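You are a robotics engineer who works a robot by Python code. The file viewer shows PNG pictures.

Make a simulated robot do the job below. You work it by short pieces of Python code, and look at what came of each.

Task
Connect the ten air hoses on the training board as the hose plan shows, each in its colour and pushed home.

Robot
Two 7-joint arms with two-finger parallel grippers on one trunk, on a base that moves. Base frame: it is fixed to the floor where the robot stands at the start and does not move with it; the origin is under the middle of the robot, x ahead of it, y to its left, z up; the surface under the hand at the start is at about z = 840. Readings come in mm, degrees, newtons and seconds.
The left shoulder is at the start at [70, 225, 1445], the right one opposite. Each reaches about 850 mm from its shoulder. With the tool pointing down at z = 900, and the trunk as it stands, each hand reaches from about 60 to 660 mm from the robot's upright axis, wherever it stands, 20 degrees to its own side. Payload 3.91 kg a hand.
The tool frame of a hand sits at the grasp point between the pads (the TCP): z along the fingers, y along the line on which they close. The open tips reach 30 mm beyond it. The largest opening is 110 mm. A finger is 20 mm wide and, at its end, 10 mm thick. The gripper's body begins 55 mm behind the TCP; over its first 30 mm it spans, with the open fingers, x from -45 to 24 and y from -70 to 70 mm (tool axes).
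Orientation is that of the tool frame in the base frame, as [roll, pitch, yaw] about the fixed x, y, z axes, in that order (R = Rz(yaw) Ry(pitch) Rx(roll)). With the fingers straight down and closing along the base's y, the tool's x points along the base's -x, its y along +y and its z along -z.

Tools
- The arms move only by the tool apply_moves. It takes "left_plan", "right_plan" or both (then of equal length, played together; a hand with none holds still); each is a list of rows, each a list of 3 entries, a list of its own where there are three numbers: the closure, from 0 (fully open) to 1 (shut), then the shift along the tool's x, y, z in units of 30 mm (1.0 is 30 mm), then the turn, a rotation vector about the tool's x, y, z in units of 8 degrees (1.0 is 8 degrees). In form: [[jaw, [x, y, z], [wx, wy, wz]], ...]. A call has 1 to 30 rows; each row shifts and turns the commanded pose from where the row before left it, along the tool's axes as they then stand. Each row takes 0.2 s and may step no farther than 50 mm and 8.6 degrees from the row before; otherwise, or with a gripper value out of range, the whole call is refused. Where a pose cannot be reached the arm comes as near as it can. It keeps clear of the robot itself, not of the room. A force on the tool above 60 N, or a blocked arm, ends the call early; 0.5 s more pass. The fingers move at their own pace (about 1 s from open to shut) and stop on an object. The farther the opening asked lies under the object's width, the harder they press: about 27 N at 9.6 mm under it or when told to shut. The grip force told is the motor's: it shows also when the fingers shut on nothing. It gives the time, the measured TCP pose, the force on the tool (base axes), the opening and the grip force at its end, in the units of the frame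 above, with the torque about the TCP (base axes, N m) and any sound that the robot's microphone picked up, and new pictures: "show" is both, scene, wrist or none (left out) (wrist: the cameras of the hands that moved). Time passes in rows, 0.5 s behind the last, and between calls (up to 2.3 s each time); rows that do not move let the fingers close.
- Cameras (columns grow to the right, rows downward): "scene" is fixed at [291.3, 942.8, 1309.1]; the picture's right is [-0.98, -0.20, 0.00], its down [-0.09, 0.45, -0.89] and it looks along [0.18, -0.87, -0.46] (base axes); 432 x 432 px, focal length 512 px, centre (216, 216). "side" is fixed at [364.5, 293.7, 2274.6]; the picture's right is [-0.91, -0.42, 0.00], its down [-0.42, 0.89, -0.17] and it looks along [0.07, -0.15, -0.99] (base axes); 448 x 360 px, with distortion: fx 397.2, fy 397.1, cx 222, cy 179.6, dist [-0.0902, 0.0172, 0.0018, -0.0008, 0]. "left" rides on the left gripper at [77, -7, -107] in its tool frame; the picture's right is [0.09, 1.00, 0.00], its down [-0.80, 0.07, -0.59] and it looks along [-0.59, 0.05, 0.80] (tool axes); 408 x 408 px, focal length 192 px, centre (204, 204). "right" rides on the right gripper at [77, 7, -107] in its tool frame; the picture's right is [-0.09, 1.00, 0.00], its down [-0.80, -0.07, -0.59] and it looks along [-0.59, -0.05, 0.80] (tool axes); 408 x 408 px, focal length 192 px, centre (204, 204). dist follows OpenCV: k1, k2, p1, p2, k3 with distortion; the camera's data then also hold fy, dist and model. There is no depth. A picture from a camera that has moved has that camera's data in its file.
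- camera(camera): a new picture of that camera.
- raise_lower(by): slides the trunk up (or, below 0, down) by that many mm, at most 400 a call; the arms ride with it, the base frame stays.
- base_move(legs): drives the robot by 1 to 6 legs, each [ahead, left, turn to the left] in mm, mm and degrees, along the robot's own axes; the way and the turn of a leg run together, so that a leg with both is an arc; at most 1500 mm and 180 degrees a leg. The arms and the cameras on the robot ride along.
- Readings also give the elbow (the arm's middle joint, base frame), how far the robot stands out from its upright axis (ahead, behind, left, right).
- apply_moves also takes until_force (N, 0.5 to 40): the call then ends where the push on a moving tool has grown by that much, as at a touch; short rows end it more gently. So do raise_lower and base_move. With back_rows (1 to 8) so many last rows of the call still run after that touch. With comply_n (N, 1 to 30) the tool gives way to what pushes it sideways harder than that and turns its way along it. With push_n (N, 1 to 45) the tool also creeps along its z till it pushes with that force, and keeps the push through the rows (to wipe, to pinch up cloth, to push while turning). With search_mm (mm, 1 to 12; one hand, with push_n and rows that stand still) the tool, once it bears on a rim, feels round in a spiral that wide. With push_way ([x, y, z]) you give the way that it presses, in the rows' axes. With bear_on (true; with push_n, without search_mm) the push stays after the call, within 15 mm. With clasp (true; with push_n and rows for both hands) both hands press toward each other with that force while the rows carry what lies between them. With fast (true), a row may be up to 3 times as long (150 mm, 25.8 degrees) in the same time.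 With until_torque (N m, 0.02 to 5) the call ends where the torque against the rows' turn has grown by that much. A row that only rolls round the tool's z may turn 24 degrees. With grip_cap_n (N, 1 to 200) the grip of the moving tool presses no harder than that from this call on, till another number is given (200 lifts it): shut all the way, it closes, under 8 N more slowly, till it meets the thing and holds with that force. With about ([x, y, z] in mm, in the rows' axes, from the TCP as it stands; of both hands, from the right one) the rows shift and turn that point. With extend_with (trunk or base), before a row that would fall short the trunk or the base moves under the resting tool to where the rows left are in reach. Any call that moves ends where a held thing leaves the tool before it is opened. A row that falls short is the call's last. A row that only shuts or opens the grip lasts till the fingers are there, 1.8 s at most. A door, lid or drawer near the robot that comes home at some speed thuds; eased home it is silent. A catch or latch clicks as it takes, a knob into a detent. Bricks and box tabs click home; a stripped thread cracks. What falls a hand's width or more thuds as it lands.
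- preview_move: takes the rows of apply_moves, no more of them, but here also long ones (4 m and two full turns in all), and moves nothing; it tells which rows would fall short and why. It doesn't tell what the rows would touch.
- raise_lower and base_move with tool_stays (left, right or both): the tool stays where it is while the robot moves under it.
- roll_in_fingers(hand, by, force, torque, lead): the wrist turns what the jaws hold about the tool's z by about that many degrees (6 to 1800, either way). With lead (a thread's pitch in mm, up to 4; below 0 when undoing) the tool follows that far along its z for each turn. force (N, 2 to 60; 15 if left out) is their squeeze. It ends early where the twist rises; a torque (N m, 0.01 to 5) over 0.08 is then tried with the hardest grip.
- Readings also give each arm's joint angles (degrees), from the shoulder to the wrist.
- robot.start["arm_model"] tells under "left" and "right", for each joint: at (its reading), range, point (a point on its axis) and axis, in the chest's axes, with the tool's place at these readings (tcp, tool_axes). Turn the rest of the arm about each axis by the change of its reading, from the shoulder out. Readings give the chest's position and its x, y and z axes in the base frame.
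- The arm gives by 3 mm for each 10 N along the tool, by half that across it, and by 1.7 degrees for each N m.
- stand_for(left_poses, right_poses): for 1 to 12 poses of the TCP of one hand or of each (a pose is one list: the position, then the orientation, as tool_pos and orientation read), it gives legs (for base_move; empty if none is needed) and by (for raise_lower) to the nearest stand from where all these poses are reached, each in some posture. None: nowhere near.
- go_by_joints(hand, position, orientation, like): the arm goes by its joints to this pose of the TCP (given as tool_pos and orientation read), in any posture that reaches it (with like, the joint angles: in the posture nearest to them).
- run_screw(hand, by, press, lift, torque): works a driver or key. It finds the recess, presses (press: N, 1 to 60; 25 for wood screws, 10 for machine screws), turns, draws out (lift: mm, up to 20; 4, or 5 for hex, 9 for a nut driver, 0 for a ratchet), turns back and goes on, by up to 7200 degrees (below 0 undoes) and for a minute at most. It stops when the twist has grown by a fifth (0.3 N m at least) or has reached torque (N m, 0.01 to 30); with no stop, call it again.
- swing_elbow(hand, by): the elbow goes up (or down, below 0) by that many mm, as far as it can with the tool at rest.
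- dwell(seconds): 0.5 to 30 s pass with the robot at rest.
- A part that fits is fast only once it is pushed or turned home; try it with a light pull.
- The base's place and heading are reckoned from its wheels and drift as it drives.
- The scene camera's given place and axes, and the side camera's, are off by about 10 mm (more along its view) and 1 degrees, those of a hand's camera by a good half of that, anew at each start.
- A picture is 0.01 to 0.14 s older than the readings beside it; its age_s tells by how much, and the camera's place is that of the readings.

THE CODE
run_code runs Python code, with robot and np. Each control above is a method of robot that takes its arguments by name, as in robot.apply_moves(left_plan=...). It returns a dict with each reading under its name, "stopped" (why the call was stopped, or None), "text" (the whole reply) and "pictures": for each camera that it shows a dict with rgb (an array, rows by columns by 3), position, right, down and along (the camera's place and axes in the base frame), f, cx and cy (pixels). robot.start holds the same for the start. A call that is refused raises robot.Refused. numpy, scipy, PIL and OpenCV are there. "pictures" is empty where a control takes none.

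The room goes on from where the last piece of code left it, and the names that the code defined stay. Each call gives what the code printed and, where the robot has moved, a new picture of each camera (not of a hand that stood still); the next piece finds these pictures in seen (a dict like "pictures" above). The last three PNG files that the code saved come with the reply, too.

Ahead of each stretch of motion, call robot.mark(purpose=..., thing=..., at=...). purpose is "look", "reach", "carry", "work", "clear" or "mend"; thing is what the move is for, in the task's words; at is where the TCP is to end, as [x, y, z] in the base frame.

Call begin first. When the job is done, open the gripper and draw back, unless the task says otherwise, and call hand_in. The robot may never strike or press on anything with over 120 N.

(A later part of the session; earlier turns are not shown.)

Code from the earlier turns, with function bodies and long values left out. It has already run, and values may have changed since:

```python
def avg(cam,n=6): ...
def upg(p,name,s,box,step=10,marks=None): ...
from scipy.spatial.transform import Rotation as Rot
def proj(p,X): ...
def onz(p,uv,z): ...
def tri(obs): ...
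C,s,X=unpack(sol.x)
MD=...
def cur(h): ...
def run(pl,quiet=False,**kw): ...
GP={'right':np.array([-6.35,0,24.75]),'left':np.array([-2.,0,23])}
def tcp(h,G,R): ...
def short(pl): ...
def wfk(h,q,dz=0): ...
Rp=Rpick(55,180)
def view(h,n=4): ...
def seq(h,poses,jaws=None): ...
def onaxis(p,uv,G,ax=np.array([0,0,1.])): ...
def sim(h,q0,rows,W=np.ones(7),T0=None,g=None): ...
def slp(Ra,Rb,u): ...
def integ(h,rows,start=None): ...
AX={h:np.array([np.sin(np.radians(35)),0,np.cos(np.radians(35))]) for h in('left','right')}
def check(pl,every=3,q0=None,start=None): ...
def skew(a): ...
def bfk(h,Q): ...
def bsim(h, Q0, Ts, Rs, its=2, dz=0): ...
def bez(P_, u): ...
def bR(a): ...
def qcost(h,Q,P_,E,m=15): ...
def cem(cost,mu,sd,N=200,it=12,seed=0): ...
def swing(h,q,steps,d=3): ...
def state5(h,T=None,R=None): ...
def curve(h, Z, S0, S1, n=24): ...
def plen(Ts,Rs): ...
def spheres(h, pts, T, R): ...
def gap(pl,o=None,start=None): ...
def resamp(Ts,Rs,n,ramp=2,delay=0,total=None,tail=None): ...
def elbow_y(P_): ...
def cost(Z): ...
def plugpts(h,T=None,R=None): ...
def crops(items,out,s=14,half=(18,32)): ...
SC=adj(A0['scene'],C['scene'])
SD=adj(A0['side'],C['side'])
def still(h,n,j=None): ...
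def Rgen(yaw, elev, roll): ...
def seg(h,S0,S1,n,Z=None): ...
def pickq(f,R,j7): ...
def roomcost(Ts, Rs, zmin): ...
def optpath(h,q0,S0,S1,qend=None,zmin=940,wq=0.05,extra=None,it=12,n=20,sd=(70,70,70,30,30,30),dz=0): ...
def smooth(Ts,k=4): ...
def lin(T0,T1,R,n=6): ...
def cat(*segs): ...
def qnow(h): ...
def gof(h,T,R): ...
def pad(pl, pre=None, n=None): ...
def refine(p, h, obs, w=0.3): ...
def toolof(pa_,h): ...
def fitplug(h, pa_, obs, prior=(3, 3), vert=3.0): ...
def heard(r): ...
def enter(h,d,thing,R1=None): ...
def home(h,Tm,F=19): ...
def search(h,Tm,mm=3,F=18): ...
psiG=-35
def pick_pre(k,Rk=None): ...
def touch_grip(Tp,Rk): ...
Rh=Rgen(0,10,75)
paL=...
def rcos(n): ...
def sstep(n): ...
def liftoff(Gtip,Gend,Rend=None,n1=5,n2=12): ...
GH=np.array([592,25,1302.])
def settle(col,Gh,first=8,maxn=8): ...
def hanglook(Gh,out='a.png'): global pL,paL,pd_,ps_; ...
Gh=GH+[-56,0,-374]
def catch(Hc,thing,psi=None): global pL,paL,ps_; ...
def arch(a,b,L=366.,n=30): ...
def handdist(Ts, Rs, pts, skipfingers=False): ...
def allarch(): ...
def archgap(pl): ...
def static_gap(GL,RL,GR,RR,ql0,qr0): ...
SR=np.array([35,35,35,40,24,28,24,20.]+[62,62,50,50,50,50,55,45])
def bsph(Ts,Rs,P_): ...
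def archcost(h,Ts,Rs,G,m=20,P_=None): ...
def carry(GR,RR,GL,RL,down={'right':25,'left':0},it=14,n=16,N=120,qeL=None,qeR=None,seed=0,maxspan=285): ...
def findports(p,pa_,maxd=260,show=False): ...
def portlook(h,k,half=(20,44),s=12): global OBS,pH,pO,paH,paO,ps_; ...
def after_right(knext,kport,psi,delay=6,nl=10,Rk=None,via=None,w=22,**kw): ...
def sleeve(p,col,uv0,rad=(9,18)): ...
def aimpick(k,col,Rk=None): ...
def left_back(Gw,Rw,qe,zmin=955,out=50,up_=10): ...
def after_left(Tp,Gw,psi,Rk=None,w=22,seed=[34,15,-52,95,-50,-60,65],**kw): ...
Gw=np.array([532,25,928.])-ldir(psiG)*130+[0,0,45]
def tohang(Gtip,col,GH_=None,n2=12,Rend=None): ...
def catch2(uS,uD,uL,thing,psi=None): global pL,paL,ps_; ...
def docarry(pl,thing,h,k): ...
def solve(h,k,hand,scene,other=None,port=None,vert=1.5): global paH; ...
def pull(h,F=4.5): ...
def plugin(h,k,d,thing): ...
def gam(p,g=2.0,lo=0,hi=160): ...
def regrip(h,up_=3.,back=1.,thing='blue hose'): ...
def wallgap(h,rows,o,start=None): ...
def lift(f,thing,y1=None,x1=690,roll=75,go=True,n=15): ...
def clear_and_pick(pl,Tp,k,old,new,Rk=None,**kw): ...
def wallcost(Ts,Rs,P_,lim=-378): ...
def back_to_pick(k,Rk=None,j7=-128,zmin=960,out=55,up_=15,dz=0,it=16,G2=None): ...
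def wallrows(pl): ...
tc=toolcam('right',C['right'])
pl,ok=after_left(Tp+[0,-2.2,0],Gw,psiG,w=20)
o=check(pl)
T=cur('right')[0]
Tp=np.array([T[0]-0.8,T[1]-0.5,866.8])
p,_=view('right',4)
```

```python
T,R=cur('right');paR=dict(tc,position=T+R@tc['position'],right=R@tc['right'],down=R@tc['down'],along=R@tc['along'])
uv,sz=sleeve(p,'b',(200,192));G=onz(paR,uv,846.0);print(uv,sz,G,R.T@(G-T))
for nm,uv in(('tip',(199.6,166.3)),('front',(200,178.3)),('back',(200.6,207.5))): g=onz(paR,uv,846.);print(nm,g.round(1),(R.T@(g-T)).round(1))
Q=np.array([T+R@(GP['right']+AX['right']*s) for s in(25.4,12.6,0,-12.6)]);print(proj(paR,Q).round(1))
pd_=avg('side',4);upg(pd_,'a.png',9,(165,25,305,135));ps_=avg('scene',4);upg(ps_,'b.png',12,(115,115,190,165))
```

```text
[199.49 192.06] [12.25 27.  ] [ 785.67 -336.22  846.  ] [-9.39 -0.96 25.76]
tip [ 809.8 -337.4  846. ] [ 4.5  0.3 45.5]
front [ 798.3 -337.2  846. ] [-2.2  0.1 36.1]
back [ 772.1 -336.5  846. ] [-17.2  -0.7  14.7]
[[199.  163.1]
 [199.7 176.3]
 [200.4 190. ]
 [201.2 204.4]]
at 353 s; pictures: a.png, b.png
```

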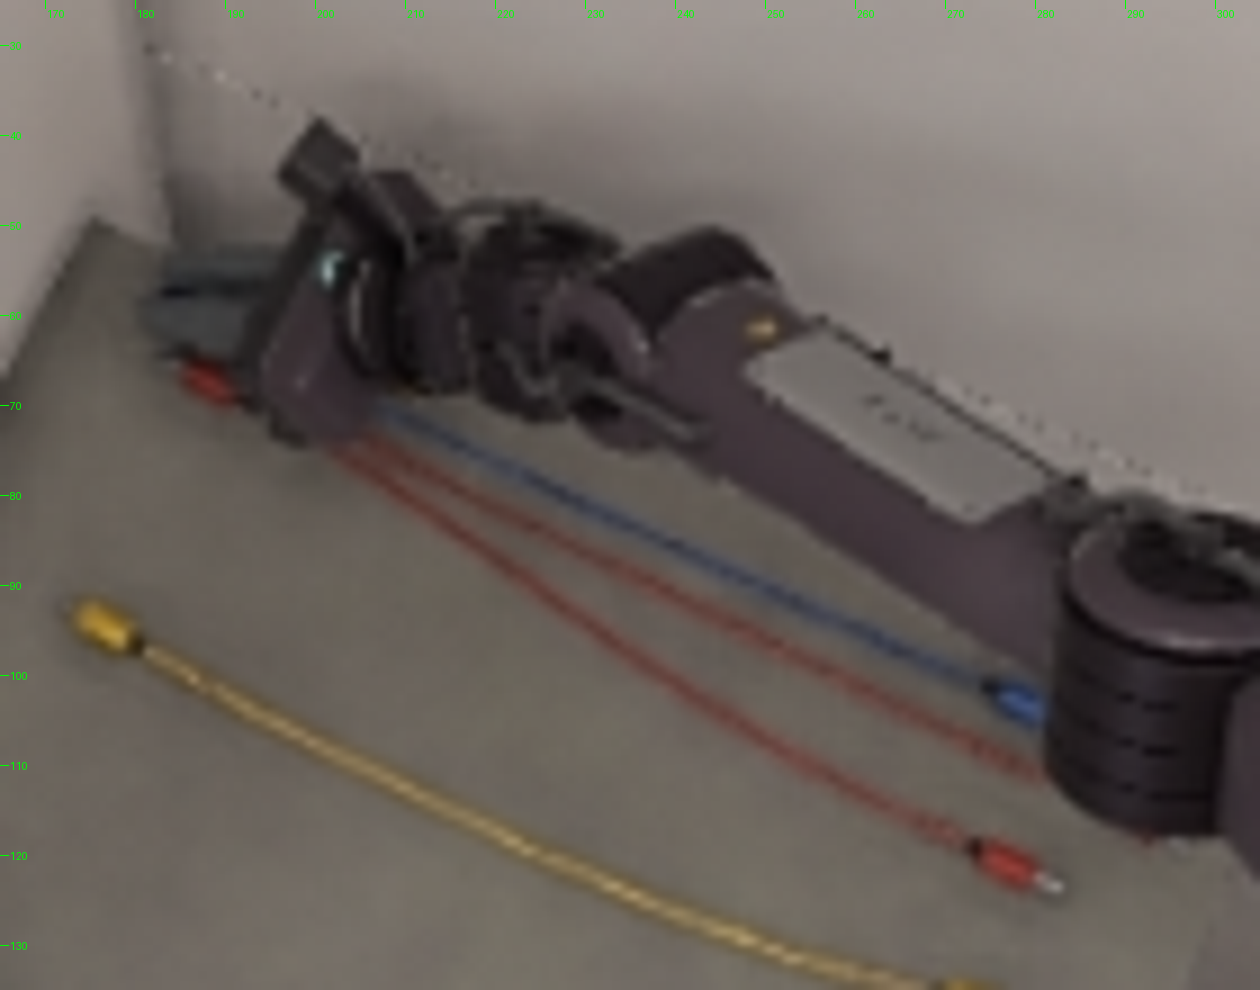

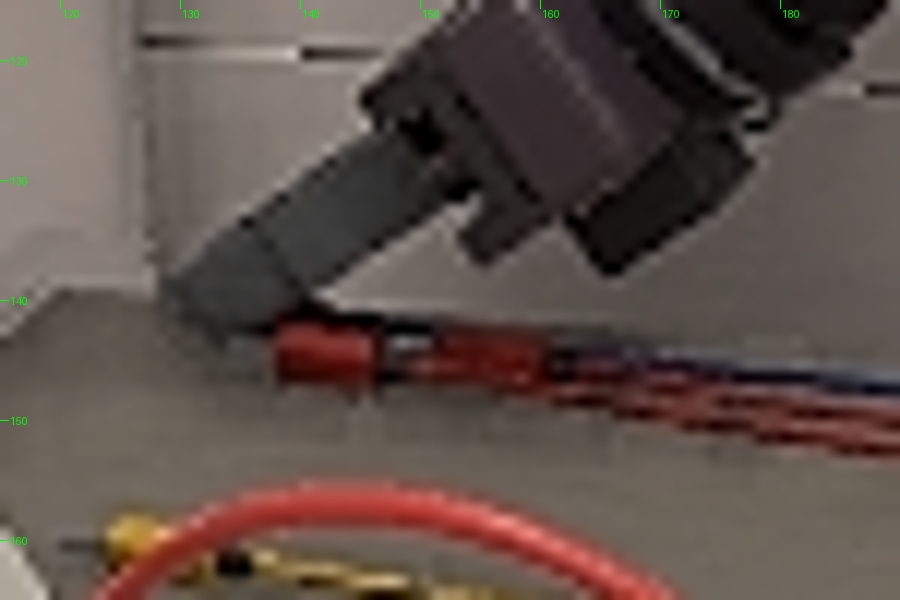

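```python
from scipy.interpolate import PchipInterpolator as PC
def liftpath(f,R0,low,yaw,elev,roll,n=17,n1=5,n2=14,GH_=None,Rend=None,yaw0=0.,pr=0.5,py=0.5,x1=100):
    GH_=GH if GH_ is None else GH_;Rend=Rh if Rend is None else Rend
    dv=np.array([np.cos(np.radians(yaw)),np.sin(np.radians(yaw))]);g1=np.r_[low[:2]+dv*65+[x1-65,0],1224];g2=np.r_[low[:2]+dv*65,1247]
    m=round(n*0.55);kt=[0,2,m,n];t=np.arange(n+1)
    def pc(v): 
        from scipy.interpolate import CubicHermiteSpline as CH
        v=np.array(v,float);d=PC(kt,v).derivative()(kt);d[0]=0;d[-1]=0;return CH(kt,v,d)(t)
    G=pc([f,f+[-3,3,40],[(g1[0]+f[0]-15)/2,(f[1]+3+g1[1])/2,1100],g1])
    A=pc([[yaw0,0,0],[yaw0,0,0],[yaw0+(yaw-yaw0)*py,elev/2,roll*pr],[yaw,elev,roll]]);Rs=[Rgen(*a) for a in A];G=list(G);R1=Rs[-1]
    G+=[g1+(g2-g1)*u for u in sstep(n1)];Rs+=[R1]*n1
    for i,u in enumerate(rcos(n2)):
        g=g2+(GH_-g2)*u;g[2]=g2[2]+(GH_[2]-g2[2])*min(1,(i+1)/7.);G.append(g);Rs.append(slp(R1,Rend,u))
    G=np.array(G);Rs=np.array(Rs);return G-Rs@GP['right'],Rs
def liftscan(f,low,grid,**kw):
    L=[liftpath(f,None,low,*g,**kw) for g in grid];Ts=np.array([l[0] for l in L]);Rs=np.array([l[1] for l in L])
    q0=qnow('right');Q,P_,E=bsim('right',q0,Ts+(wfk('right',q0)[0]-Ts[0,0]),Rs)
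    y=bsph(Ts,Rs,P_)[...,1]-SR;rg=MD['right']['rg'];mg=np.minimum(Q-rg[:,0],rg[:,1]-Q)[:,4:].min(1)
    for i,g in enumerate(grid):
        w=(elbow_y(P_[i]).min(),y[i,4:,10:].min(),y[i,4:,:8].min())
        if w[0]>-430 and w[1]>-415: print(g,'elbow,arm,hand',np.round(w),'margin',mg[i].min().round(),mg[i].argmin()+1,'mid',Q[i,17].round(),'end',Q[i,-1].round(),'ez',P_[i,:,3,2].max().round(),E[i].max().round())
f=X['f9'].copy();low=np.array([590,-326,841.])
liftscan(f,low,[(a,e,r_) for a in(0,-10,-20,-30) for e in(0,10,20) for r_ in(0,10,20,35,50)])
```

```text
(0, 0, 0) elbow,arm,hand [-428. -395. -408.] margin 11.0 4 mid [ 15. 123. -35.  95. -17.   6. -57.] end [ 48. 104. -56. 133.  10. -18. -15.] ez 1490.0 19.0
(0, 0, 10) elbow,arm,hand [-430. -403. -410.] margin 11.0 4 mid [ 25. 117. -39.  92. -21.  11. -56.] end [ 54. 103. -61. 133.   9. -18. -16.] ez 1459.0 24.0
(0, 10, 0) elbow,arm,hand [-424. -396. -408.] margin 10.0 2 mid [ 13. 127. -45. 100.   2.  -3. -54.] end [ 35. 107. -45. 133.  14. -19. -13.] ez 1511.0 60.0
(0, 10, 10) elbow,arm,hand [-417. -403. -410.] margin 7.0 2 mid [  7. 130. -48.  97.  15.   3. -42.] end [ 22. 112. -36. 133.  20. -19. -11.] ez 1527.0 184.0
(0, 20, 0) elbow,arm,hand [-414. -402. -408.] margin 6.0 2 mid [  6. 129. -50. 102.  22. -13. -54.] end [ 20. 114. -34. 133.  22. -20. -10.] ez 1531.0 164.0
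(-10, 0, 0) elbow,arm,hand [-428. -394. -408.] margin 11.0 4 mid [ 13. 123. -31.  97. -25.  -3. -49.] end [ 49. 104. -56. 133.  10. -18. -16.] ez 1491.0 17.0
(-10, 0, 10) elbow,arm,hand [-430. -399. -409.] margin 11.0 4 mid [ 24. 117. -36.  95. -26.   1. -50.] end [ 54. 103. -61. 133.   9. -18. -16.] ez 1460.0 24.0
(-10, 10, 0) elbow,arm,hand [-425. -395. -408.] margin 11.0 4 mid [ 13. 127. -40. 102.  -8. -13. -48.] end [ 38. 106. -48. 133.  13. -19. -14.] ez 1509.0 51.0
(-10, 10, 10) elbow,arm,hand [-421. -396. -409.] margin 8.0 2 mid [  9. 130. -45. 100.   4.  -7. -38.] end [ 28. 110. -40. 133.  17. -19. -12.] ez 1524.0 228.0
(-10, 20, 0) elbow,arm,hand [-420. -403. -408.] margin 7.0 2 mid [  8. 128. -46. 105.  11. -24. -50.] end [ 26. 111. -38. 133.  18. -19. -11.] ez 1527.0 135.0
(-10, 20, 20) elbow,arm,hand [-428. -413. -413.] margin 11.0 4 mid [-45.  62.  62.  99. -27. -11. -86.] end [-32.  70.  39. 133. -13. -19. -27.] ez 1302.0 48.0
(-20, 0, 0) elbow,arm,hand [-429. -392. -408.] margin 11.0 4 mid [ 11. 121. -24.  97. -35. -11. -43.] end [ 52. 104. -58. 133.   9. -18. -16.] ez 1483.0 14.0
(-20, 0, 10) elbow,arm,hand [-430. -397. -409.] margin 11.0 4 mid [ 24. 116. -32.  96. -34.  -8. -43.] end [ 55. 103. -61. 133.   8. -18. -16.] ez 1456.0 23.0
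(-20, 0, 20) elbow,arm,hand [-421. -409. -410.] margin 9.0 5 mid [-19.  72.  53.  91. -62. -26. -70.] end [ -6.  48.  28. 133. -35. -22. -38.] ez 1319.0 33.0
(-20, 10, 0) elbow,arm,hand [-427. -393. -408.] margin 11.0 4 mid [ 12. 124. -34. 103. -21. -22. -42.] end [ 43. 105. -52. 133.  12. -19. -15.] ez 1499.0 42.0
(-20, 10, 10) elbow,arm,hand [-404. -395. -409.] margin -7.0 2 mid [-10. 145. -44. 103.   9. -16. -15.] end [  6. 125. -29. 133.  33. -22.  -4.] ez 1577.0 342.0
(-20, 10, 20) elbow,arm,hand [-423. -409. -410.] margin 11.0 4 mid [-30.  65.  58.  98. -46. -27. -78.] end [-13.  57.  29. 133. -26. -20. -33.] ez 1330.0 86.0
(-20, 20, 0) elbow,arm,hand [-421. -405. -408.] margin 7.0 2 mid [  4. 130. -39. 107.  -2. -33. -40.] end [ 28. 110. -40. 133.  17. -19. -12.] ez 1530.0 106.0
(-20, 20, 10) elbow,arm,hand [-425. -410. -409.] margin 11.0 4 mid [-37.  62.  55. 105. -26. -34. -92.] end [-17.  61.  31. 133. -23. -20. -32.] ez 1355.0 214.0
(-20, 20, 20) elbow,arm,hand [-428. -410. -410.] margin 11.0 4 mid [-45.  62.  60. 103. -23. -24. -83.] end [-32.  70.  39. 133. -13. -19. -27.] ez 1295.0 28.0
(-20, 20, 35) elbow,arm,hand [-427. -414. -420.] margin 11.0 4 mid [-42.  59.  59. 100. -22. -11. -76.] end [-31.  70.  39. 133. -13. -19. -27.] ez 1267.0 21.0
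(-30, 0, 0) elbow,arm,hand [-430. -391. -408.] margin 11.0 4 mid [  8. 116. -15.  95. -49. -20. -37.] end [ 56. 103. -62. 133.   8. -18. -16.] ez 1460.0 19.0
(-30, 0, 10) elbow,arm,hand [-430. -394. -408.] margin 11.0 4 mid [ 19. 114. -25.  96. -43. -17. -35.] end [ 55. 103. -62. 133.   8. -18. -16.] ez 1453.0 20.0
(-30, 0, 20) elbow,arm,hand [-421. -402. -409.] margin 6.0 5 mid [-19.  73.  51.  93. -62. -36. -60.] end [ -5.  47.  28. 133. -36. -22. -38.] ez 1319.0 32.0
(-30, 0, 35) elbow,arm,hand [-422. -414. -427.] margin 11.0 4 mid [-23.  67.  57.  94. -56. -28. -57.] end [ -9.  53.  28. 133. -30. -21. -36.] ez 1303.0 33.0
(-30, 10, 0) elbow,arm,hand [-429. -392. -408.] margin 11.0 4 mid [ 12. 118. -25. 102. -37. -31. -36.] end [ 50. 104. -57. 133.  10. -18. -16.] ez 1475.0 32.0
(-30, 10, 10) elbow,arm,hand [-422. -400. -408.] margin 11.0 5 mid [-24.  69.  50. 101. -48. -46. -75.] end [ -5.  47.  28. 133. -36. -22. -38.] ez 1399.0 384.0
(-30, 10, 20) elbow,arm,hand [-423. -406. -409.] margin 11.0 4 mid [-29.  66.  56. 101. -44. -39. -71.] end [-11.  55.  29. 133. -28. -21. -34.] ez 1329.0 84.0
(-30, 10, 35) elbow,arm,hand [-426. -411. -417.] margin 11.0 4 mid [-39.  63.  62. 101. -36. -26. -63.] end [-25.  67.  35. 133. -17. -19. -29.] ez 1282.0 16.0
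(-30, 20, 0) elbow,arm,hand [-422. -392. -408.] margin 7.0 2 mid [ -2. 131. -30. 107. -19. -40. -25.] end [ 31. 109. -42. 133.  16. -19. -13.] ez 1533.0 75.0
(-30, 20, 10) elbow,arm,hand [-423. -406. -408.] margin 11.0 4 mid [-35.  64.  51. 107. -22. -47. -90.] end [ -7.  50.  28. 133. -33. -22. -37.] ez 1347.0 161.0
(-30, 20, 20) elbow,arm,hand [-428. -407. -409.] margin 11.0 4 mid [-45.  64.  58. 106. -20. -37. -80.] end [-27.  68.  36. 133. -16. -19. -28.] ez 1290.0 26.0
(-30, 20, 35) elbow,arm,hand [-426. -414. -412.] margin 11.0 4 mid [-41.  58.  57. 104. -18. -25. -75.] end [-28.  68.  37. 133. -15. -19. -28.] ez 1263.0 34.0
at 353 s; pictures: none, as the robot has not moved
```

```python
from scipy.interpolate import CubicHermiteSpline as CH
def pch(kt,v,t):
    v=np.array(v,float);d=PC(kt,v).derivative()(kt);d[0]=0;d[-1]=0;return CH(kt,v,d)(t)
def RG(A):
    A=np.radians(A);return (Rot.from_euler('ZYX',np.c_[A[:,0],-A[:,1],A[:,2]])).as_matrix()@Rp
def lpath(f,ylow,z,GH_,A0,AH,n=17,n1=5,n2=14):
    # z: yaw,elev,roll at mid and top; x at mid and top; dy top; transfer bulge x,y ; transfer angles
    a1,a2=z[0:3],z[3:6];dv=np.array([np.cos(np.radians(a2[0])),np.sin(np.radians(a2[0]))])
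    xl=640+z[7];g1=np.r_[np.array([xl,ylow+z[8]])+dv*100,1224];g2=np.r_[np.array([xl,ylow+z[8]])+dv*65,1247]
    m=round(n*0.55);kt=[0,2,m,n];t=np.arange(n+1)
    G=pch(kt,[f,f+[-3,3,40],[(g1[0]+f[0])/2+z[6],(f[1]+3+g1[1])/2,1100],g1],t);A=pch(kt,[A0,A0,a1,a2],t)
    G=np.vstack([G,g1+np.outer(sstep(n1),g2-g1)]);A=np.vstack([A,[a2]*n1])
    u=rcos(n2);bl=(4*u*(1-u))[:,None];g=g2+np.outer(u,GH_-g2)+bl*np.r_[z[9],0,0];g[:,2]=g2[2]+(GH_[2]-g2[2])*np.minimum(1,np.arange(1,n2+1)/7.)
    G=np.vstack([G,g]);A=np.vstack([A,a2+np.outer(u,AH-a2)+bl*z[10:13]]);Rs=RG(A);return G-Rs@GP['right'],Rs,G,A
qH=np.array([6,29,31,131,-53,-26,-46.])
def liftopt(f,ylow,GH_=None,A0=(0,0,0),AH=(0,10,75),it=16,N=140,seed=0,qe=None,wy=0.05,**kw):
    GH_=np.array(GH if GH_ is None else GH_,float);q0=qnow('right');A0=np.array(A0,float);AH=np.array(AH,float);qe=qH if qe is None else qe
    def ev(Z):
        L=[lpath(f,ylow,z,GH_,A0,AH,**kw) for z in Z];Ts=np.array([l[0] for l in L]);Rs=np.array([l[1] for l in L]);G=np.array([l[2] for l in L]);A=np.array([l[3] for l in L])
        Q,P_,E=bsim('right',q0,Ts+(wfk('right',q0)[0]-Ts[0,0]),Rs);return Ts,Rs,G,A,Q,P_,E
    def cost(Z):
        Ts,Rs,G,A,Q,P_,E=ev(Z);y=bsph(Ts,Rs,P_)[...,1]-SR
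        c=qcost('right',Q[:,3:],P_[:,3:],E[:,3:],m=12)+(np.clip(-385-elbow_y(P_),0,None)**2).max(1)+(np.clip(-392-y[:,4:,10:],0,None)**2).max((1,2))+(np.clip(-407-y[:,4:,:8],0,None)**2).max((1,2))
        c+=0.03*((Q[:,-1]-qe)**2).sum(1)+(np.clip(G[...,0]-max(790,f[0]),0,None)**2).max(1)+wy*Z[:,8]**2+0.02*(Z[:,3]**2)+0.1*(Z[:,4]-10)**2+0.05*(Z[:,1]-5)**2+0.01*(Z[:,10:13]**2).sum(1)+0.003*Z[:,9]**2+0.003*Z[:,6]**2+0.3*roomcost(Ts[:,3:],Rs[:,3:],880)
        c+=3*(np.clip(np.linalg.norm(np.diff(A,axis=1),axis=2)-7.5,0,None)**2).max(1);return c
    b=cem(cost,np.array([-10,5,15,-20,10,35,0,30,0,0,0,0,0.]),[10,6,12,12,6,15,25,30,15,40,10,6,15],N=N,it=it,seed=seed)
    Ts,Rs,G,A,Q,P_,E=[a[0] for a in ev(b[1][None])];y=bsph(Ts[None],Rs[None],P_[None])[0,...,1]-SR
    print('cost',b[0].round(),b[1].round());print('elbow',elbow_y(P_).round()[::2],'\narm',y[:,10:].min(1).round()[::2],'\nhand',y[:,:8].min(1).round()[::2]);print('G',G[[9,17,22,29,-1]].round().tolist(),'A',A[[9,17,29]].round().tolist(),'q',Q[[9,17,29,-1]].round().tolist())
    return list(zip(Ts[1:],Rs[1:])),b[1]
print(np.abs(RG(np.array([[-20,10,35.]]))[0]-Rgen(-20,10,35)).max())
import time;t0=time.time();psl,zb=liftopt(f,-327);print(time.time()-t0)
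```

```text
1.1102230246251565e-16
cost 39.0 [-35.   8. -17. -27.  10.  23.   1.  58.  13.  -4.  -3.  13.   4.]
elbow [-291. -341. -366. -368. -352. -355. -370. -378. -376. -376. -378. -379. -378. -366. -330. -288. -266. -260. -259.] 
arm [-391. -384. -362. -343. -321. -323. -341. -357. -387. -390. -386. -383. -380. -361. -320. -273. -242. -233. -232.] 
hand [-412. -409. -397. -370. -361. -365. -370. -390. -405. -405. -397. -391. -386. -352. -302. -241. -184. -153. -147.]
G [[788.0, -346.0, 1100.0], [787.0, -359.0, 1224.0], [756.0, -343.0, 1247.0], [670.0, -159.0, 1302.0], [592.0, 25.0, 1302.0]] A [[-35.0, 8.0, -17.0], [-27.0, 10.0, 23.0], [-16.0, 23.0, 52.0]] q [[38.0, 61.0, -29.0, 68.0, -9.0, -64.0, -116.0], [21.0, 60.0, 20.0, 76.0, -37.0, -38.0, -96.0], [4.0, 34.0, 42.0, 119.0, -43.0, -31.0, -81.0], [9.0, 26.0, 31.0, 131.0, -56.0, -28.0, -48.0]]
6.367213487625122
at 353 s; pictures: none, as the robot has not moved
```

```python
def lpath(f,ylow,z,GH_,A0,AH,n=17,n1=5,n2=14):
    a1,a2=z[0:3],z[3:6];dv=np.array([np.cos(np.radians(a2[0])),np.sin(np.radians(a2[0]))])
    xl=590+z[7];g2=np.r_[np.array([xl,ylow+z[8]])+dv*63,1247];g1=g2+[35,0,-23]
    m=round(n*0.55);kt=[0,2,m,n];t=np.arange(n+1)
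    G=pch(kt,[f,f+[-3,2,40],[(g1[0]+f[0])/2+z[6],ylow+z[8]+50*np.sin(np.radians(a1[0])),1100],g1],t);A=pch(kt,[A0,A0,a1,a2],t)
    G=np.vstack([G,g1+np.outer(sstep(n1),g2-g1)]);A=np.vstack([A,[a2]*n1])
    u=rcos(n2);bl=(4*u*(1-u))[:,None];g=g2+np.outer(u,GH_-g2)+bl*np.r_[z[9],0,0];g[:,2]=g2[2]+(GH_[2]-g2[2])*np.minimum(1,np.arange(1,n2+1)/5.)
    G=np.vstack([G,g]);A=np.vstack([A,a2+np.outer(u,AH-a2)+bl*z[10:13]]);Rs=RG(A);return G-Rs@GP['right'],Rs,G,A
def liftopt(f,ylow,GH_=None,A0=(0,0,0),AH=(0,10,75),it=20,N=140,seed=0,qe=None,wy=0.5,wx=0.005,lim=-392,z0=None,**kw):
    GH_=np.array(GH if GH_ is None else GH_,float);q0=qnow('right');A0=np.array(A0,float);AH=np.array(AH,float);qe=qH if qe is None else qe
    def ev(Z):
        L=[lpath(f,ylow,z,GH_,A0,AH,**kw) for z in Z];Ts=np.array([l[0] for l in L]);Rs=np.array([l[1] for l in L]);G=np.array([l[2] for l in L]);A=np.array([l[3] for l in L])
        Q,P_,E=bsim('right',q0,Ts+(wfk('right',q0)[0]-Ts[0,0]),Rs);return Ts,Rs,G,A,Q,P_,E
    def cost(Z):
        Ts,Rs,G,A,Q,P_,E=ev(Z);y=bsph(Ts,Rs,P_)[...,1]-SR
        c=qcost('right',Q[:,3:],P_[:,3:],E[:,3:],m=12)+(np.clip(lim-elbow_y(P_),0,None)**2).max(1)+(np.clip(-394-y[:,4:,10:],0,None)**2).max((1,2))+(np.clip(-407-y[:,4:,:8],0,None)**2).max((1,2))
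        c+=0.03*((Q[:,-1]-qe)**2).sum(1)+(np.clip(G[...,0]-max(790,f[0]),0,None)**2).max(1)+wy*Z[:,8]**2+wx*Z[:,7]**2+0.05*(Z[:,3]**2+Z[:,0]**2)+0.1*(Z[:,4]-10)**2+0.05*(Z[:,1]-5)**2+0.02*(Z[:,10:13]**2).sum(1)+0.003*Z[:,9]**2+0.003*Z[:,6]**2+0.3*roomcost(Ts[:,3:],Rs[:,3:],880)
        c+=0.02*np.clip(-Z[:,2],0,None)**2+3*(np.clip(np.linalg.norm(np.diff(A,axis=1),axis=2)-7.5,0,None)**2).max(1);return c
    b=cem(cost,np.array([-15,5,5,-20,10,25,0,60,0,0,0,0,0.] if z0 is None else z0,float),[10,6,12,12,6,15,25,30,8,40,10,6,15],N=N,it=it,seed=seed)
    Ts,Rs,G,A,Q,P_,E=[a[0] for a in ev(b[1][None])];y=bsph(Ts[None],Rs[None],P_[None])[0,...,1]-SR
    print('cost',b[0].round(),b[1].round());print('elbow',elbow_y(P_).round()[::2],'\narm',y[:,10:].min(1).round()[::2],'\nhand',y[:,:8].min(1).round()[::2]);print('G',G[[9,17,22,29,-1]].round().tolist(),'A',A[[9,17,29]].round().tolist(),'q',Q[[9,17,29,-1]].round().tolist())
    return list(zip(Ts[1:],Rs[1:])),b[1]
S_=[liftopt(f,-333,seed=s) for s in(0,1,2)]
```

```text
cost 145.0 [-22.   8. -27. -25.   5.  14.  16.  74.   1.  15.  -6.   9.   1.]
elbow [-291. -340. -366. -375. -369. -371. -382. -387. -385. -385. -388. -388. -388. -377. -343. -290. -248. -229. -226.] 
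arm [-391. -385. -366. -354. -341. -341. -354. -364. -386. -390. -393. -395. -391. -368. -324. -274. -236. -216. -212.] 
hand [-412. -410. -401. -380. -365. -368. -376. -392. -403. -404. -404. -404. -398. -361. -296. -236. -182. -153. -147.]
G [[788.0, -351.0, 1100.0], [756.0, -359.0, 1224.0], [721.0, -359.0, 1247.0], [671.0, -167.0, 1302.0], [592.0, 25.0, 1302.0]] A [[-22.0, 8.0, -27.0], [-25.0, 5.0, 14.0], [-18.0, 16.0, 45.0]] q [[33.0, 66.0, -29.0, 72.0, -10.0, -56.0, -124.0], [21.0, 64.0, 21.0, 79.0, -50.0, -45.0, -93.0], [12.0, 39.0, 40.0, 117.0, -57.0, -43.0, -72.0], [12.0, 20.0, 33.0, 131.0, -62.0, -30.0, -50.0]]
cost 145.0 [-24.   7. -25. -28.   6.  17.  16.  76.   1.  12.  -6.   9.   1.]
elbow [-291. -340. -366. -375. -368. -370. -380. -385. -384. -383. -386. -386. -385. -374. -340. -290. -253. -237. -234.] 
arm [-391. -385. -367. -354. -340. -340. -352. -363. -386. -390. -393. -395. -391. -366. -319. -269. -233. -217. -215.] 
hand [-412. -410. -401. -381. -365. -369. -377. -393. -403. -404. -404. -404. -398. -359. -296. -235. -182. -153. -147.]
G [[788.0, -352.0, 1100.0], [756.0, -361.0, 1224.0], [721.0, -361.0, 1247.0], [668.0, -168.0, 1302.0], [592.0, 25.0, 1302.0]] A [[-24.0, 7.0, -25.0], [-28.0, 6.0, 17.0], [-20.0, 17.0, 47.0]] q [[33.0, 65.0, -27.0, 72.0, -12.0, -56.0, -121.0], [19.0, 62.0, 23.0, 80.0, -48.0, -45.0, -91.0], [10.0, 38.0, 40.0, 119.0, -52.0, -44.0, -74.0], [11.0, 22.0, 32.0, 131.0, -60.0, -30.0, -49.0]]
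cost 144.0 [-21.   8. -25. -26.   4.  13.  18.  74.   2.   4. -14.   7.   5.]
elbow [-291. -340. -366. -377. -372. -373. -382. -385. -383. -383. -387. -388. -386. -374. -339. -292. -257. -246. -245.] 
arm [-391. -385. -368. -356. -345. -344. -354. -363. -384. -388. -391. -392. -388. -360. -313. -264. -233. -224. -222.] 
hand [-412. -410. -402. -382. -365. -366. -376. -391. -401. -403. -403. -403. -396. -354. -287. -226. -178. -152. -147.]
G [[789.0, -349.0, 1100.0], [756.0, -359.0, 1224.0], [721.0, -359.0, 1247.0], [660.0, -167.0, 1302.0], [592.0, 25.0, 1302.0]] A [[-21.0, 8.0, -25.0], [-26.0, 4.0, 13.0], [-27.0, 15.0, 49.0]] q [[31.0, 67.0, -27.0, 73.0, -11.0, -53.0, -122.0], [23.0, 64.0, 19.0, 78.0, -51.0, -47.0, -91.0], [9.0, 39.0, 37.0, 122.0, -50.0, -52.0, -68.0], [10.0, 23.0, 32.0, 131.0, -59.0, -29.0, -49.0]]
at 353 s; pictures: none, as the robot has not moved
```

```python
psl,zb=S_[1]
pl=seq('right',psl[:30]);print(short(pl));o=check(pl);print(elbow_y(np.array([x[2] for x in o['right']])).min(),wallgap('right',pl['right_plan'][3:],o['right'][3:],start=psl[2]))
pl=seq('right',psl[:17]);print(max(np.linalg.norm(r_[1])*30 for r_ in pl['right_plan']),max(np.linalg.norm(r_[2])*8 for r_ in pl['right_plan']))
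```

```text
(30, 'every row is in reach')
right end q [ 10.  31.  39. 124. -53. -40. -70.] min margin [ 76.  54. 107.  20.  23.  58.  49.] err 0.0 elbow y min -312 z min 1069 end elbow [ 221. -212. 1069.]
-384.7643609177205 -404.2066787064443
33.62062527025822 7.673259027857268
at 353 s; pictures: scene, side
```

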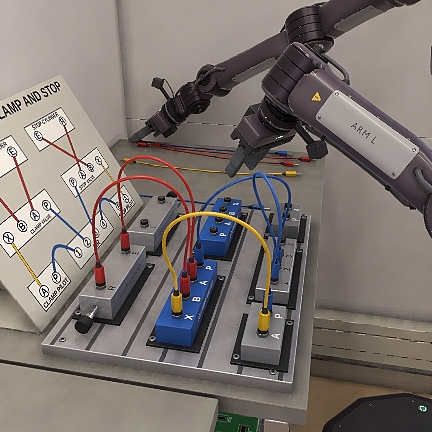

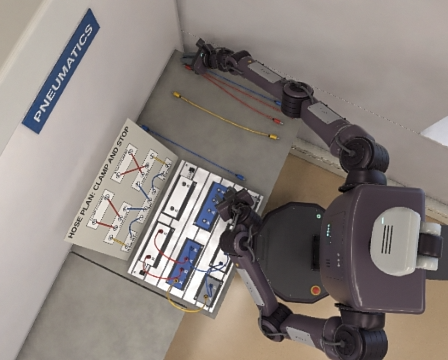

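```python
robot.mark(purpose='carry',thing='blue hose',at=list(tcp('right',GH,Rh)));r=run(pl)
ps_=avg('scene',2);upg(ps_,'b.png',5,(100,0,300,200),marks=proj(SC,[[x,-333,840] for x in range(500,750,50)]))
pd_=avg('side',2);upg(pd_,'a.png',7,(150,0,320,140),marks=proj(SD,[[x,-333,840] for x in range(500,750,50)]))
```

```text
t 356.9 stopped None chest [-26.3, 112.4, 1314.8]
right pos=[734.5, -355.8, 1241.0] orient=[-147.5, -56.8, -54.5] force=[1.0, -0.2, 0.7] torque=[-0.01, -0.01, 0.0] width=12.4 force=26.5 joint =[18.9, 61.2, 24.2, 80.7, -47.6, -46.2, -91.6] elbow=[258.4, -305.0, 1190.9]
  | right joints allow a turn about the tool's z of: [360.0, -180.0]
at 358 s; pictures: scene, right, side, b.png, a.png
```

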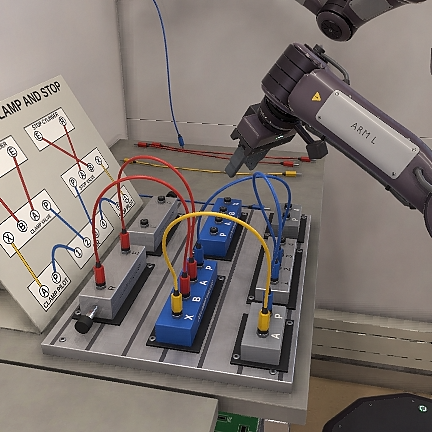

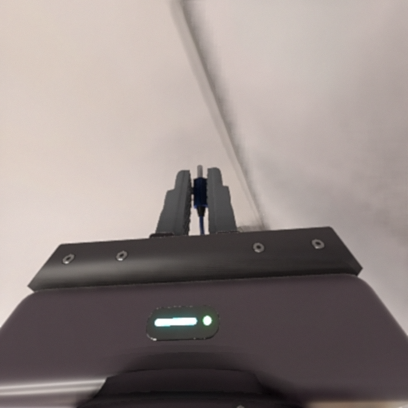

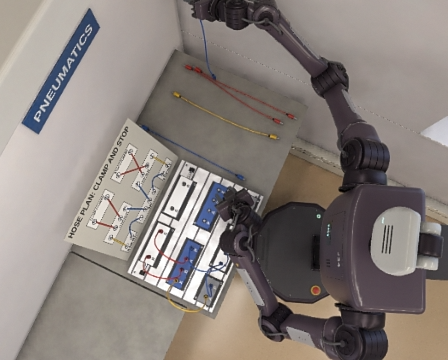

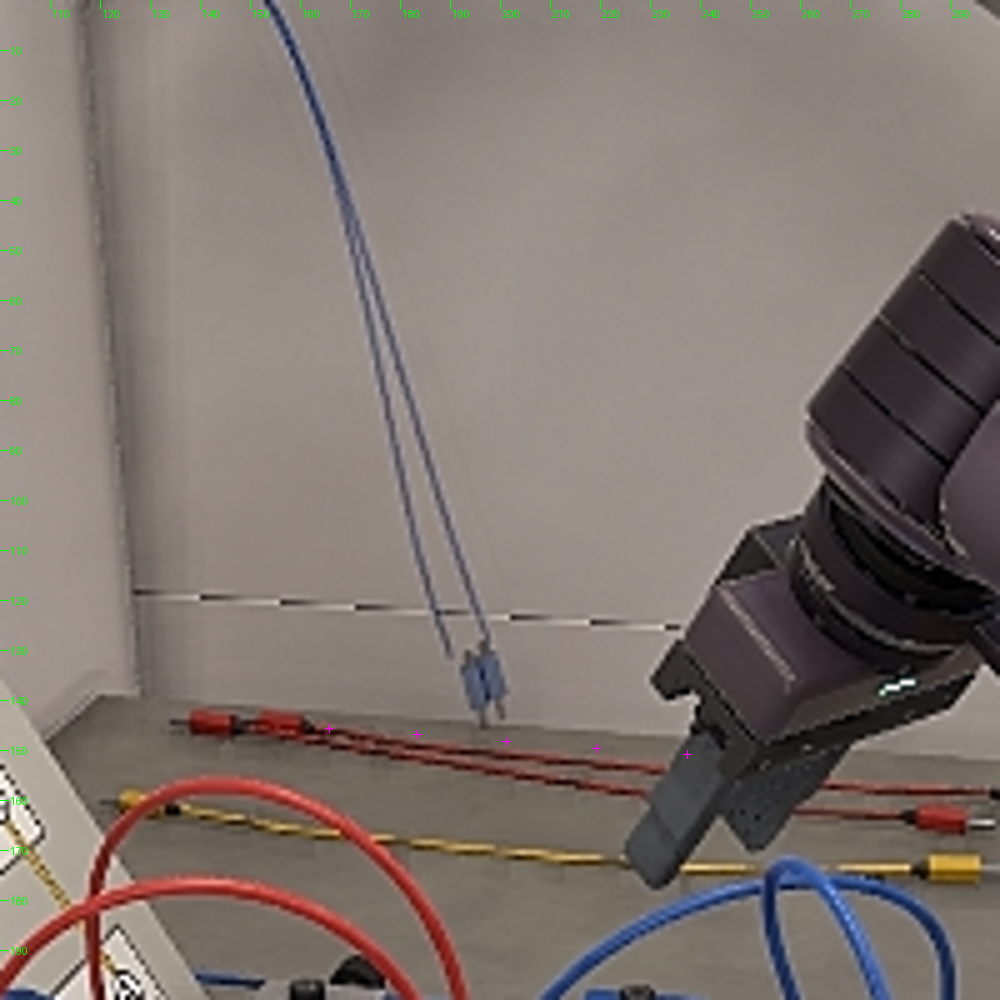

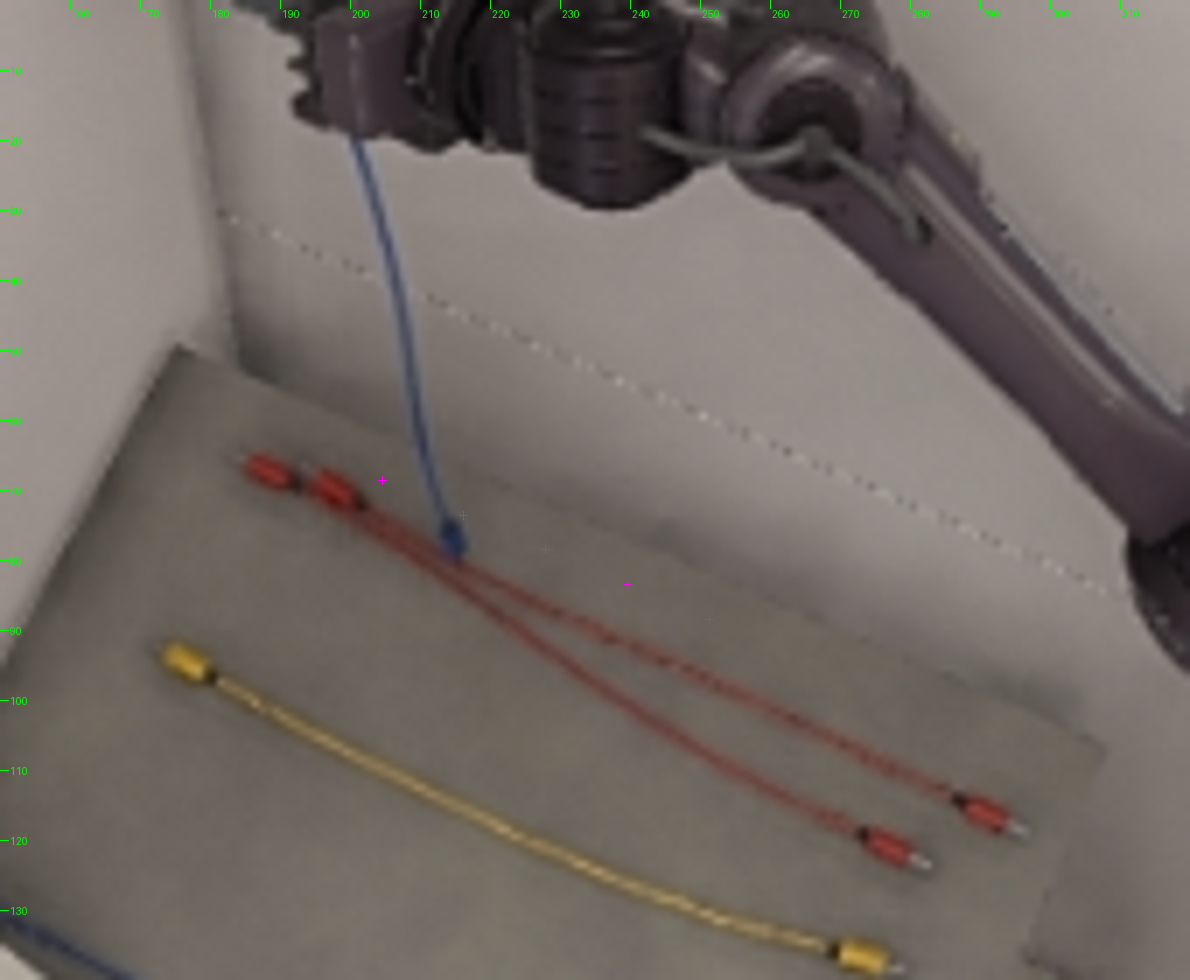

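```python
ps_=avg('scene',2);upg(ps_,'b.png',14,(150,115,215,165),marks=proj(SC,[[x,-333,840] for x in range(500,750,50)]))
pd_=avg('side',2);upg(pd_,'a.png',14,(185,55,245,100),marks=proj(SD,[[x,-333,840] for x in range(500,750,50)]))
```

```text
at 359 s; pictures: b.png, a.png
```

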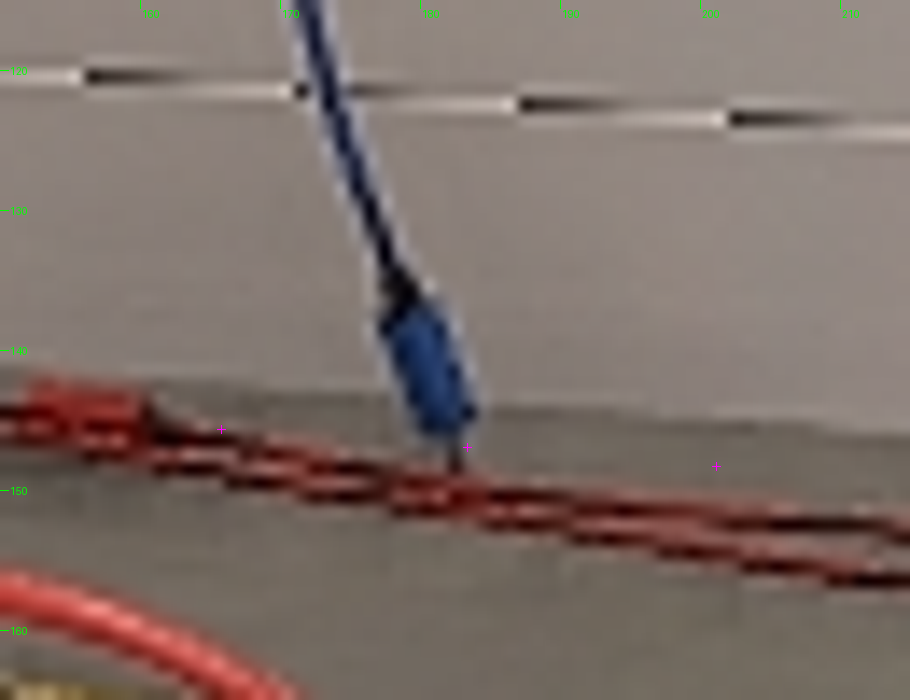

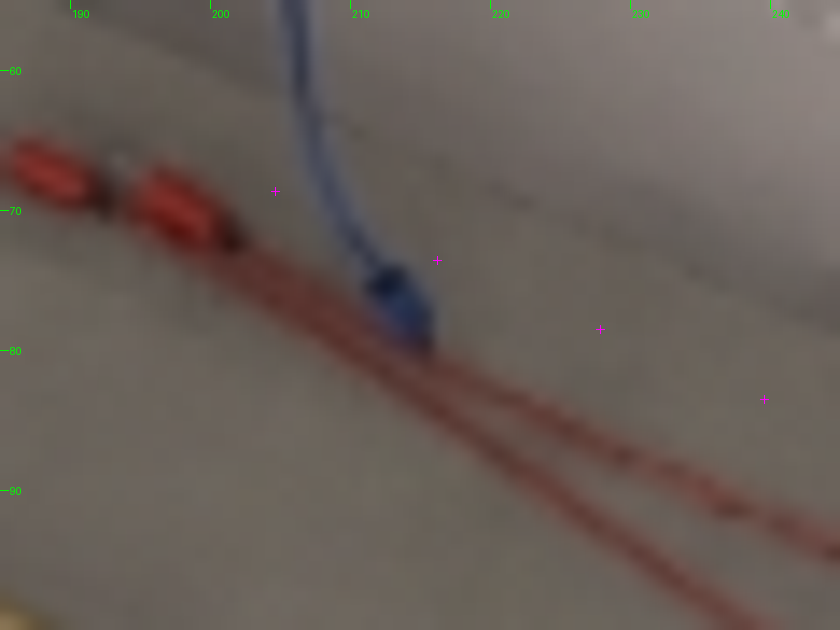

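```python
Gs=tri([(SC,(180.5,141.5)),(SD,(214,77.3))]);print(Gs,onz(SC,(183,149.3),840.),gof('right',*cur('right')))
def transfer(Gtip,a2,zb,GH_=None,AH=(0,10,75),n1=6,n2=14,off=63):
    GH_=np.array(GH if GH_ is None else GH_,float);AH=np.array(AH,float);g1=gof('right',*cur('right'));dv=np.array([np.cos(np.radians(a2[0])),np.sin(np.radians(a2[0]))])
    g2=np.r_[Gtip[:2]+dv*off,1247];G=g1+np.outer(sstep(n1),g2-g1);A=np.array([a2]*n1)
    u=rcos(n2);bl=(4*u*(1-u))[:,None];g=g2+np.outer(u,GH_-g2)+bl*np.r_[zb[9],0,0];g[:,2]=g2[2]+(GH_[2]-g2[2])*np.minimum(1,np.arange(1,n2+1)/5.)
    G=np.vstack([G,g]);A=np.vstack([A,a2+np.outer(u,AH-a2)+bl*zb[10:13]]);Rs=RG(A);print('lift-off at',g2.round())
    pl=seq('right',list(zip(G-Rs@GP['right'],Rs)));o=check(pl);print('gap',min(gap(pl,o)),'elbow',elbow_y(np.array([x[2] for x in o['right']])).min().round(),'wall',wallgap('right',pl['right_plan'],o['right']).round());print(short(pl));return pl
pl=transfer(np.array([650,-314,841.]),zb[3:6],zb)
```

```text
[ 647.95 -303.97  865.55] [ 646.29 -314.99  840.  ] [ 754.11 -359.24 1222.63]
lift-off at [ 706. -343. 1247.]
right end q [ 12.  20.  33. 131. -62. -30. -50.] min margin [ 76.  43. 107.  13.  19.  63.  81.] err 0.0 elbow y min -308 z min 1047 end elbow [ 222. -158. 1047.]
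gap 196 elbow -381.0 wall -401.0
(20, 'every row is in reach')
at 359 s; pictures: scene, side
```

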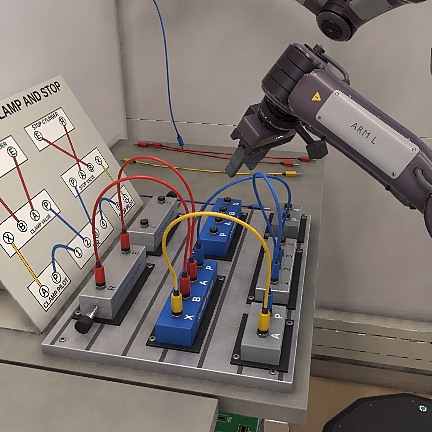

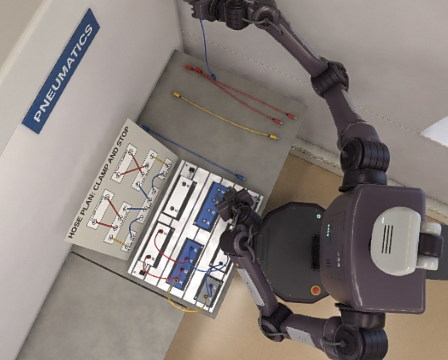

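```python
pl=transfer(np.array([648,-309,841.]),zb[3:6],zb)
robot.mark(purpose='carry',thing='blue hose',at=list(tcp('right',GH,Rh)))
r=run(pl);Gh=np.array(GH)+[-60,2,-374];settle('b',Gh);hanglook(Gh)
for nm,c in(('scene',SC),('side',SD),('left',paL)): print(nm,proj(c,Gh)[0].round(1))
```

```text
lift-off at [ 704. -338. 1247.]
right end q [ 12.  20.  33. 131. -62. -30. -50.] min margin [ 76.  43. 107.  13.  18.  62.  81.] err 0.0 elbow y min -308 z min 1047 end elbow [ 221. -159. 1047.]
gap 197 elbow -381.0 wall -401.0
(20, 'every row is in reach')
Traceback (most recent call last):
  File "code124", line 3, in <module>
    r=run(pl);Gh=np.array(GH)+[-60,2,-374];settle('b',Gh);hanglook(Gh)
  File "code12", line 52, in run
    r=robot.apply_moves(**{k:v[i:i+30] for k,v in pl.items()},**kw);ST['r']=r
Refused: row 13 steps farther than a row can; nothing moved
at 359 s; pictures: scene, side
```

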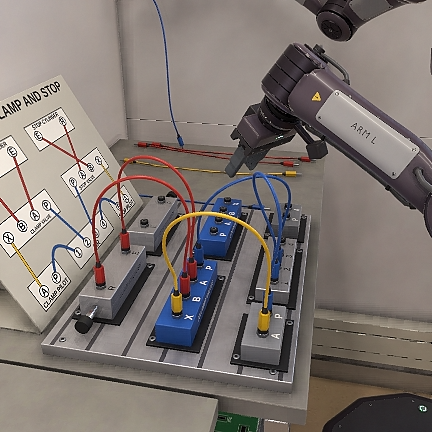

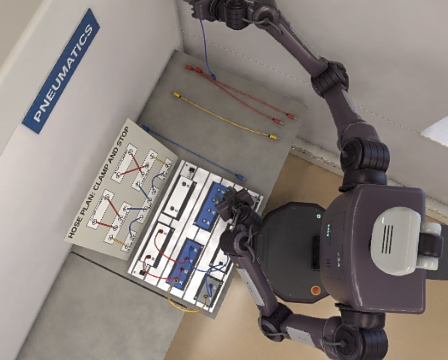

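```python
pl=transfer(np.array([648,-309,841.]),zb[3:6],zb,n2=18)
robot.mark(purpose='carry',thing='blue hose',at=list(tcp('right',GH,Rh)))
r=run(pl);Gh=np.array(GH)+[-60,2,-374];settle('b',Gh,first=5);hanglook(Gh)
for nm,c in(('scene',SC),('side',SD),('left',paL)): print(nm,proj(c,Gh)[0].round(1))
```

```text
lift-off at [ 704. -338. 1247.]
right end q [ 12.  21.  33. 131. -62. -30. -50.] min margin [ 76.  44. 107.  13.  16.  62.  81.] err 0.0 elbow y min -308 z min 1047 end elbow [ 221. -160. 1047.]
gap 198 elbow -381.0 wall -401.0
(24, 'every row is in reach')
t 364.8 stopped None chest [-26.6, 113.0, 1314.6]
right pos=[572.1, 4.7, 1304.9] orient=[-90.5, -18.1, -56.0] force=[0.6, 0.4, -0.2] torque=[0.0, -0.01, -0.01] width=12.4 force=27.2 joint =[11.8, 21.2, 33.3, 131.0, -62.2, -29.3, -48.9] elbow=[219.8, -163.4, 1048.4]
  | right joints allow a turn about the tool's z of: [230.0, -140.0]
t 369.9 motion 91.0
t 376.1 motion 3.8
scene [192.1 168.9]
side [204.4 162.1]
left [197.5 191.1]
at 379 s; pictures: scene, right, side, a.png
```

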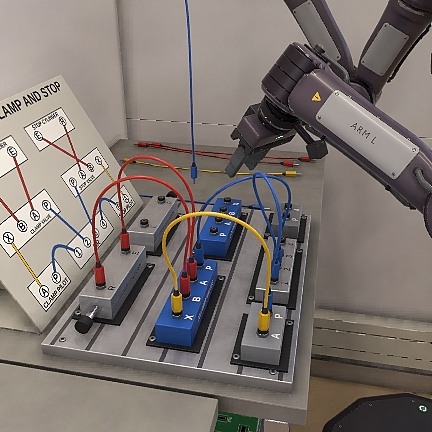

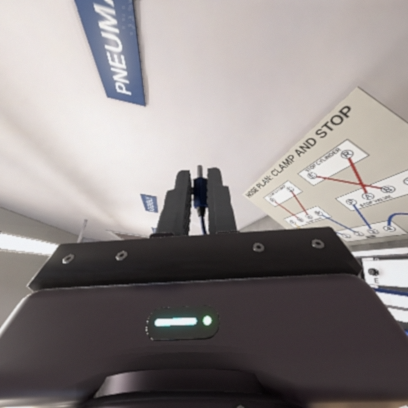

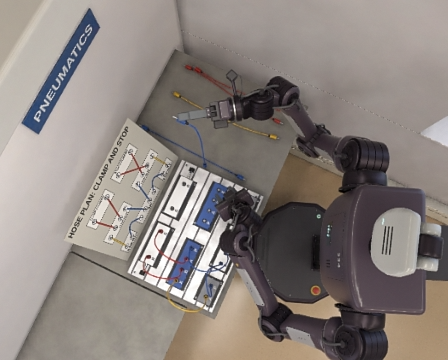

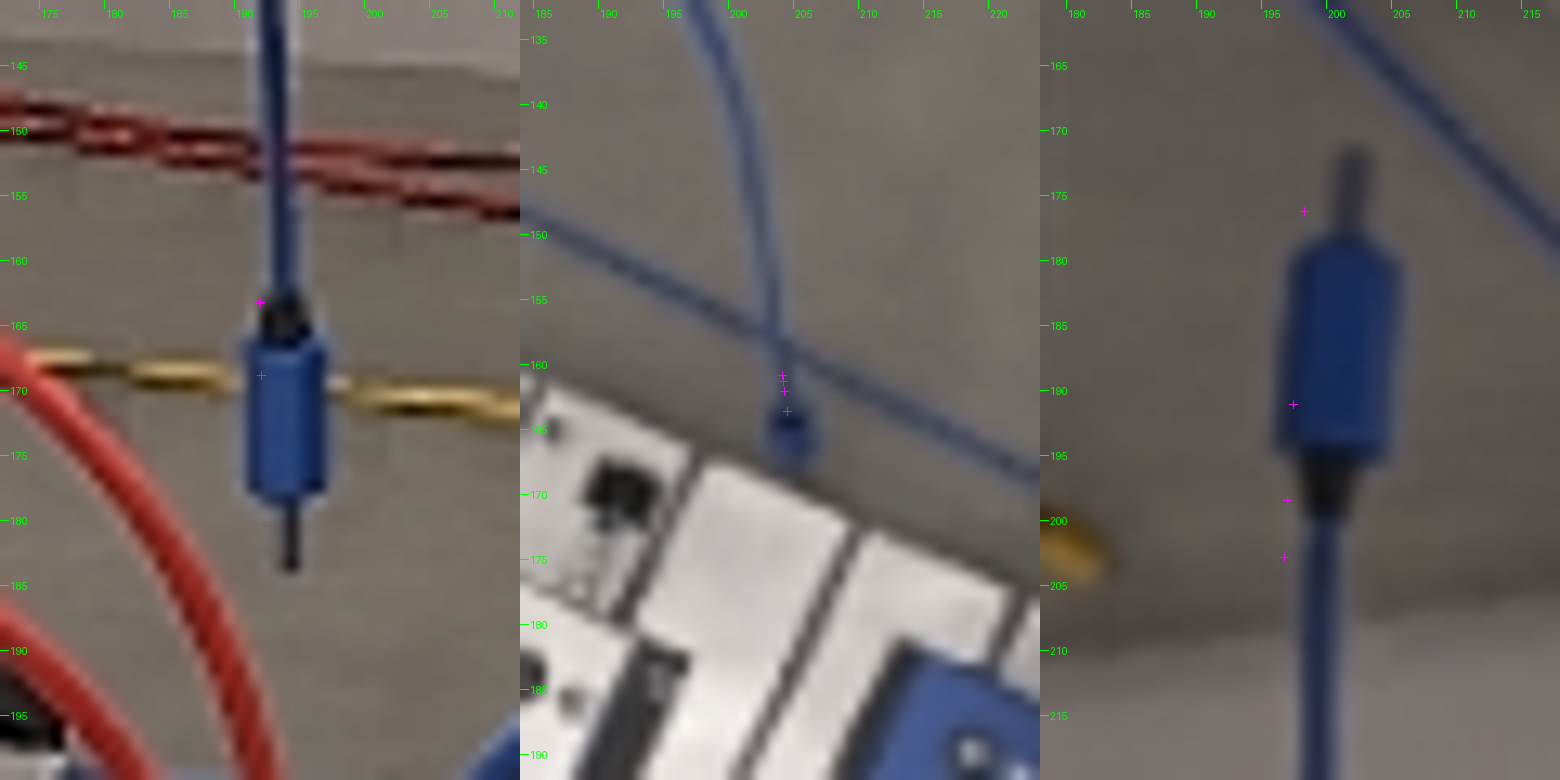

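```python
catch2((194.0,172.0),(204.9,165.4),(201.0,187.2),'blue hose')
```

```text
refined ['SV_A', 'SV_B', 'SV_P', 'SV_X'] [-0.41 -0.15 -0.34  0.06 -0.07  0.01]
plug [525.86  36.08 925.25] [ 0.1  0.4 -0.  -0.2 -0.   0.3] reading - sight [-0.1   0.76  0.99]
left end q [ 43. -10. -62.  67. -42. -50.  56.] min margin [ 98.  13.  85.  48.  22.  54. 103.] err 0.0 elbow y min 354 z min 1067 end elbow [ 176.  354. 1108.]
150 (9, 'every row is in reach')
t 384.9 stopped None chest [-27.8, 112.0, 1314.6]
left pos=[509.1, 47.4, 946.0] orient=[179.7, 35.1, 144.8] force=[-0.5, 0.1, 0.5] torque=[0.0, 0.02, 0.0] width=11.2 force=27.1 joint =[42.7, -9.4, -61.4, 67.4, -41.7, -50.5, 55.5] elbow=[171.7, 359.1, 1103.4]
  | left joints allow a turn about the tool's z of: [210.0, -20.0]
plug in hand by sight [-7.64  0.44 26.97]
at 386 s; pictures: scene, left, side, a.png
```

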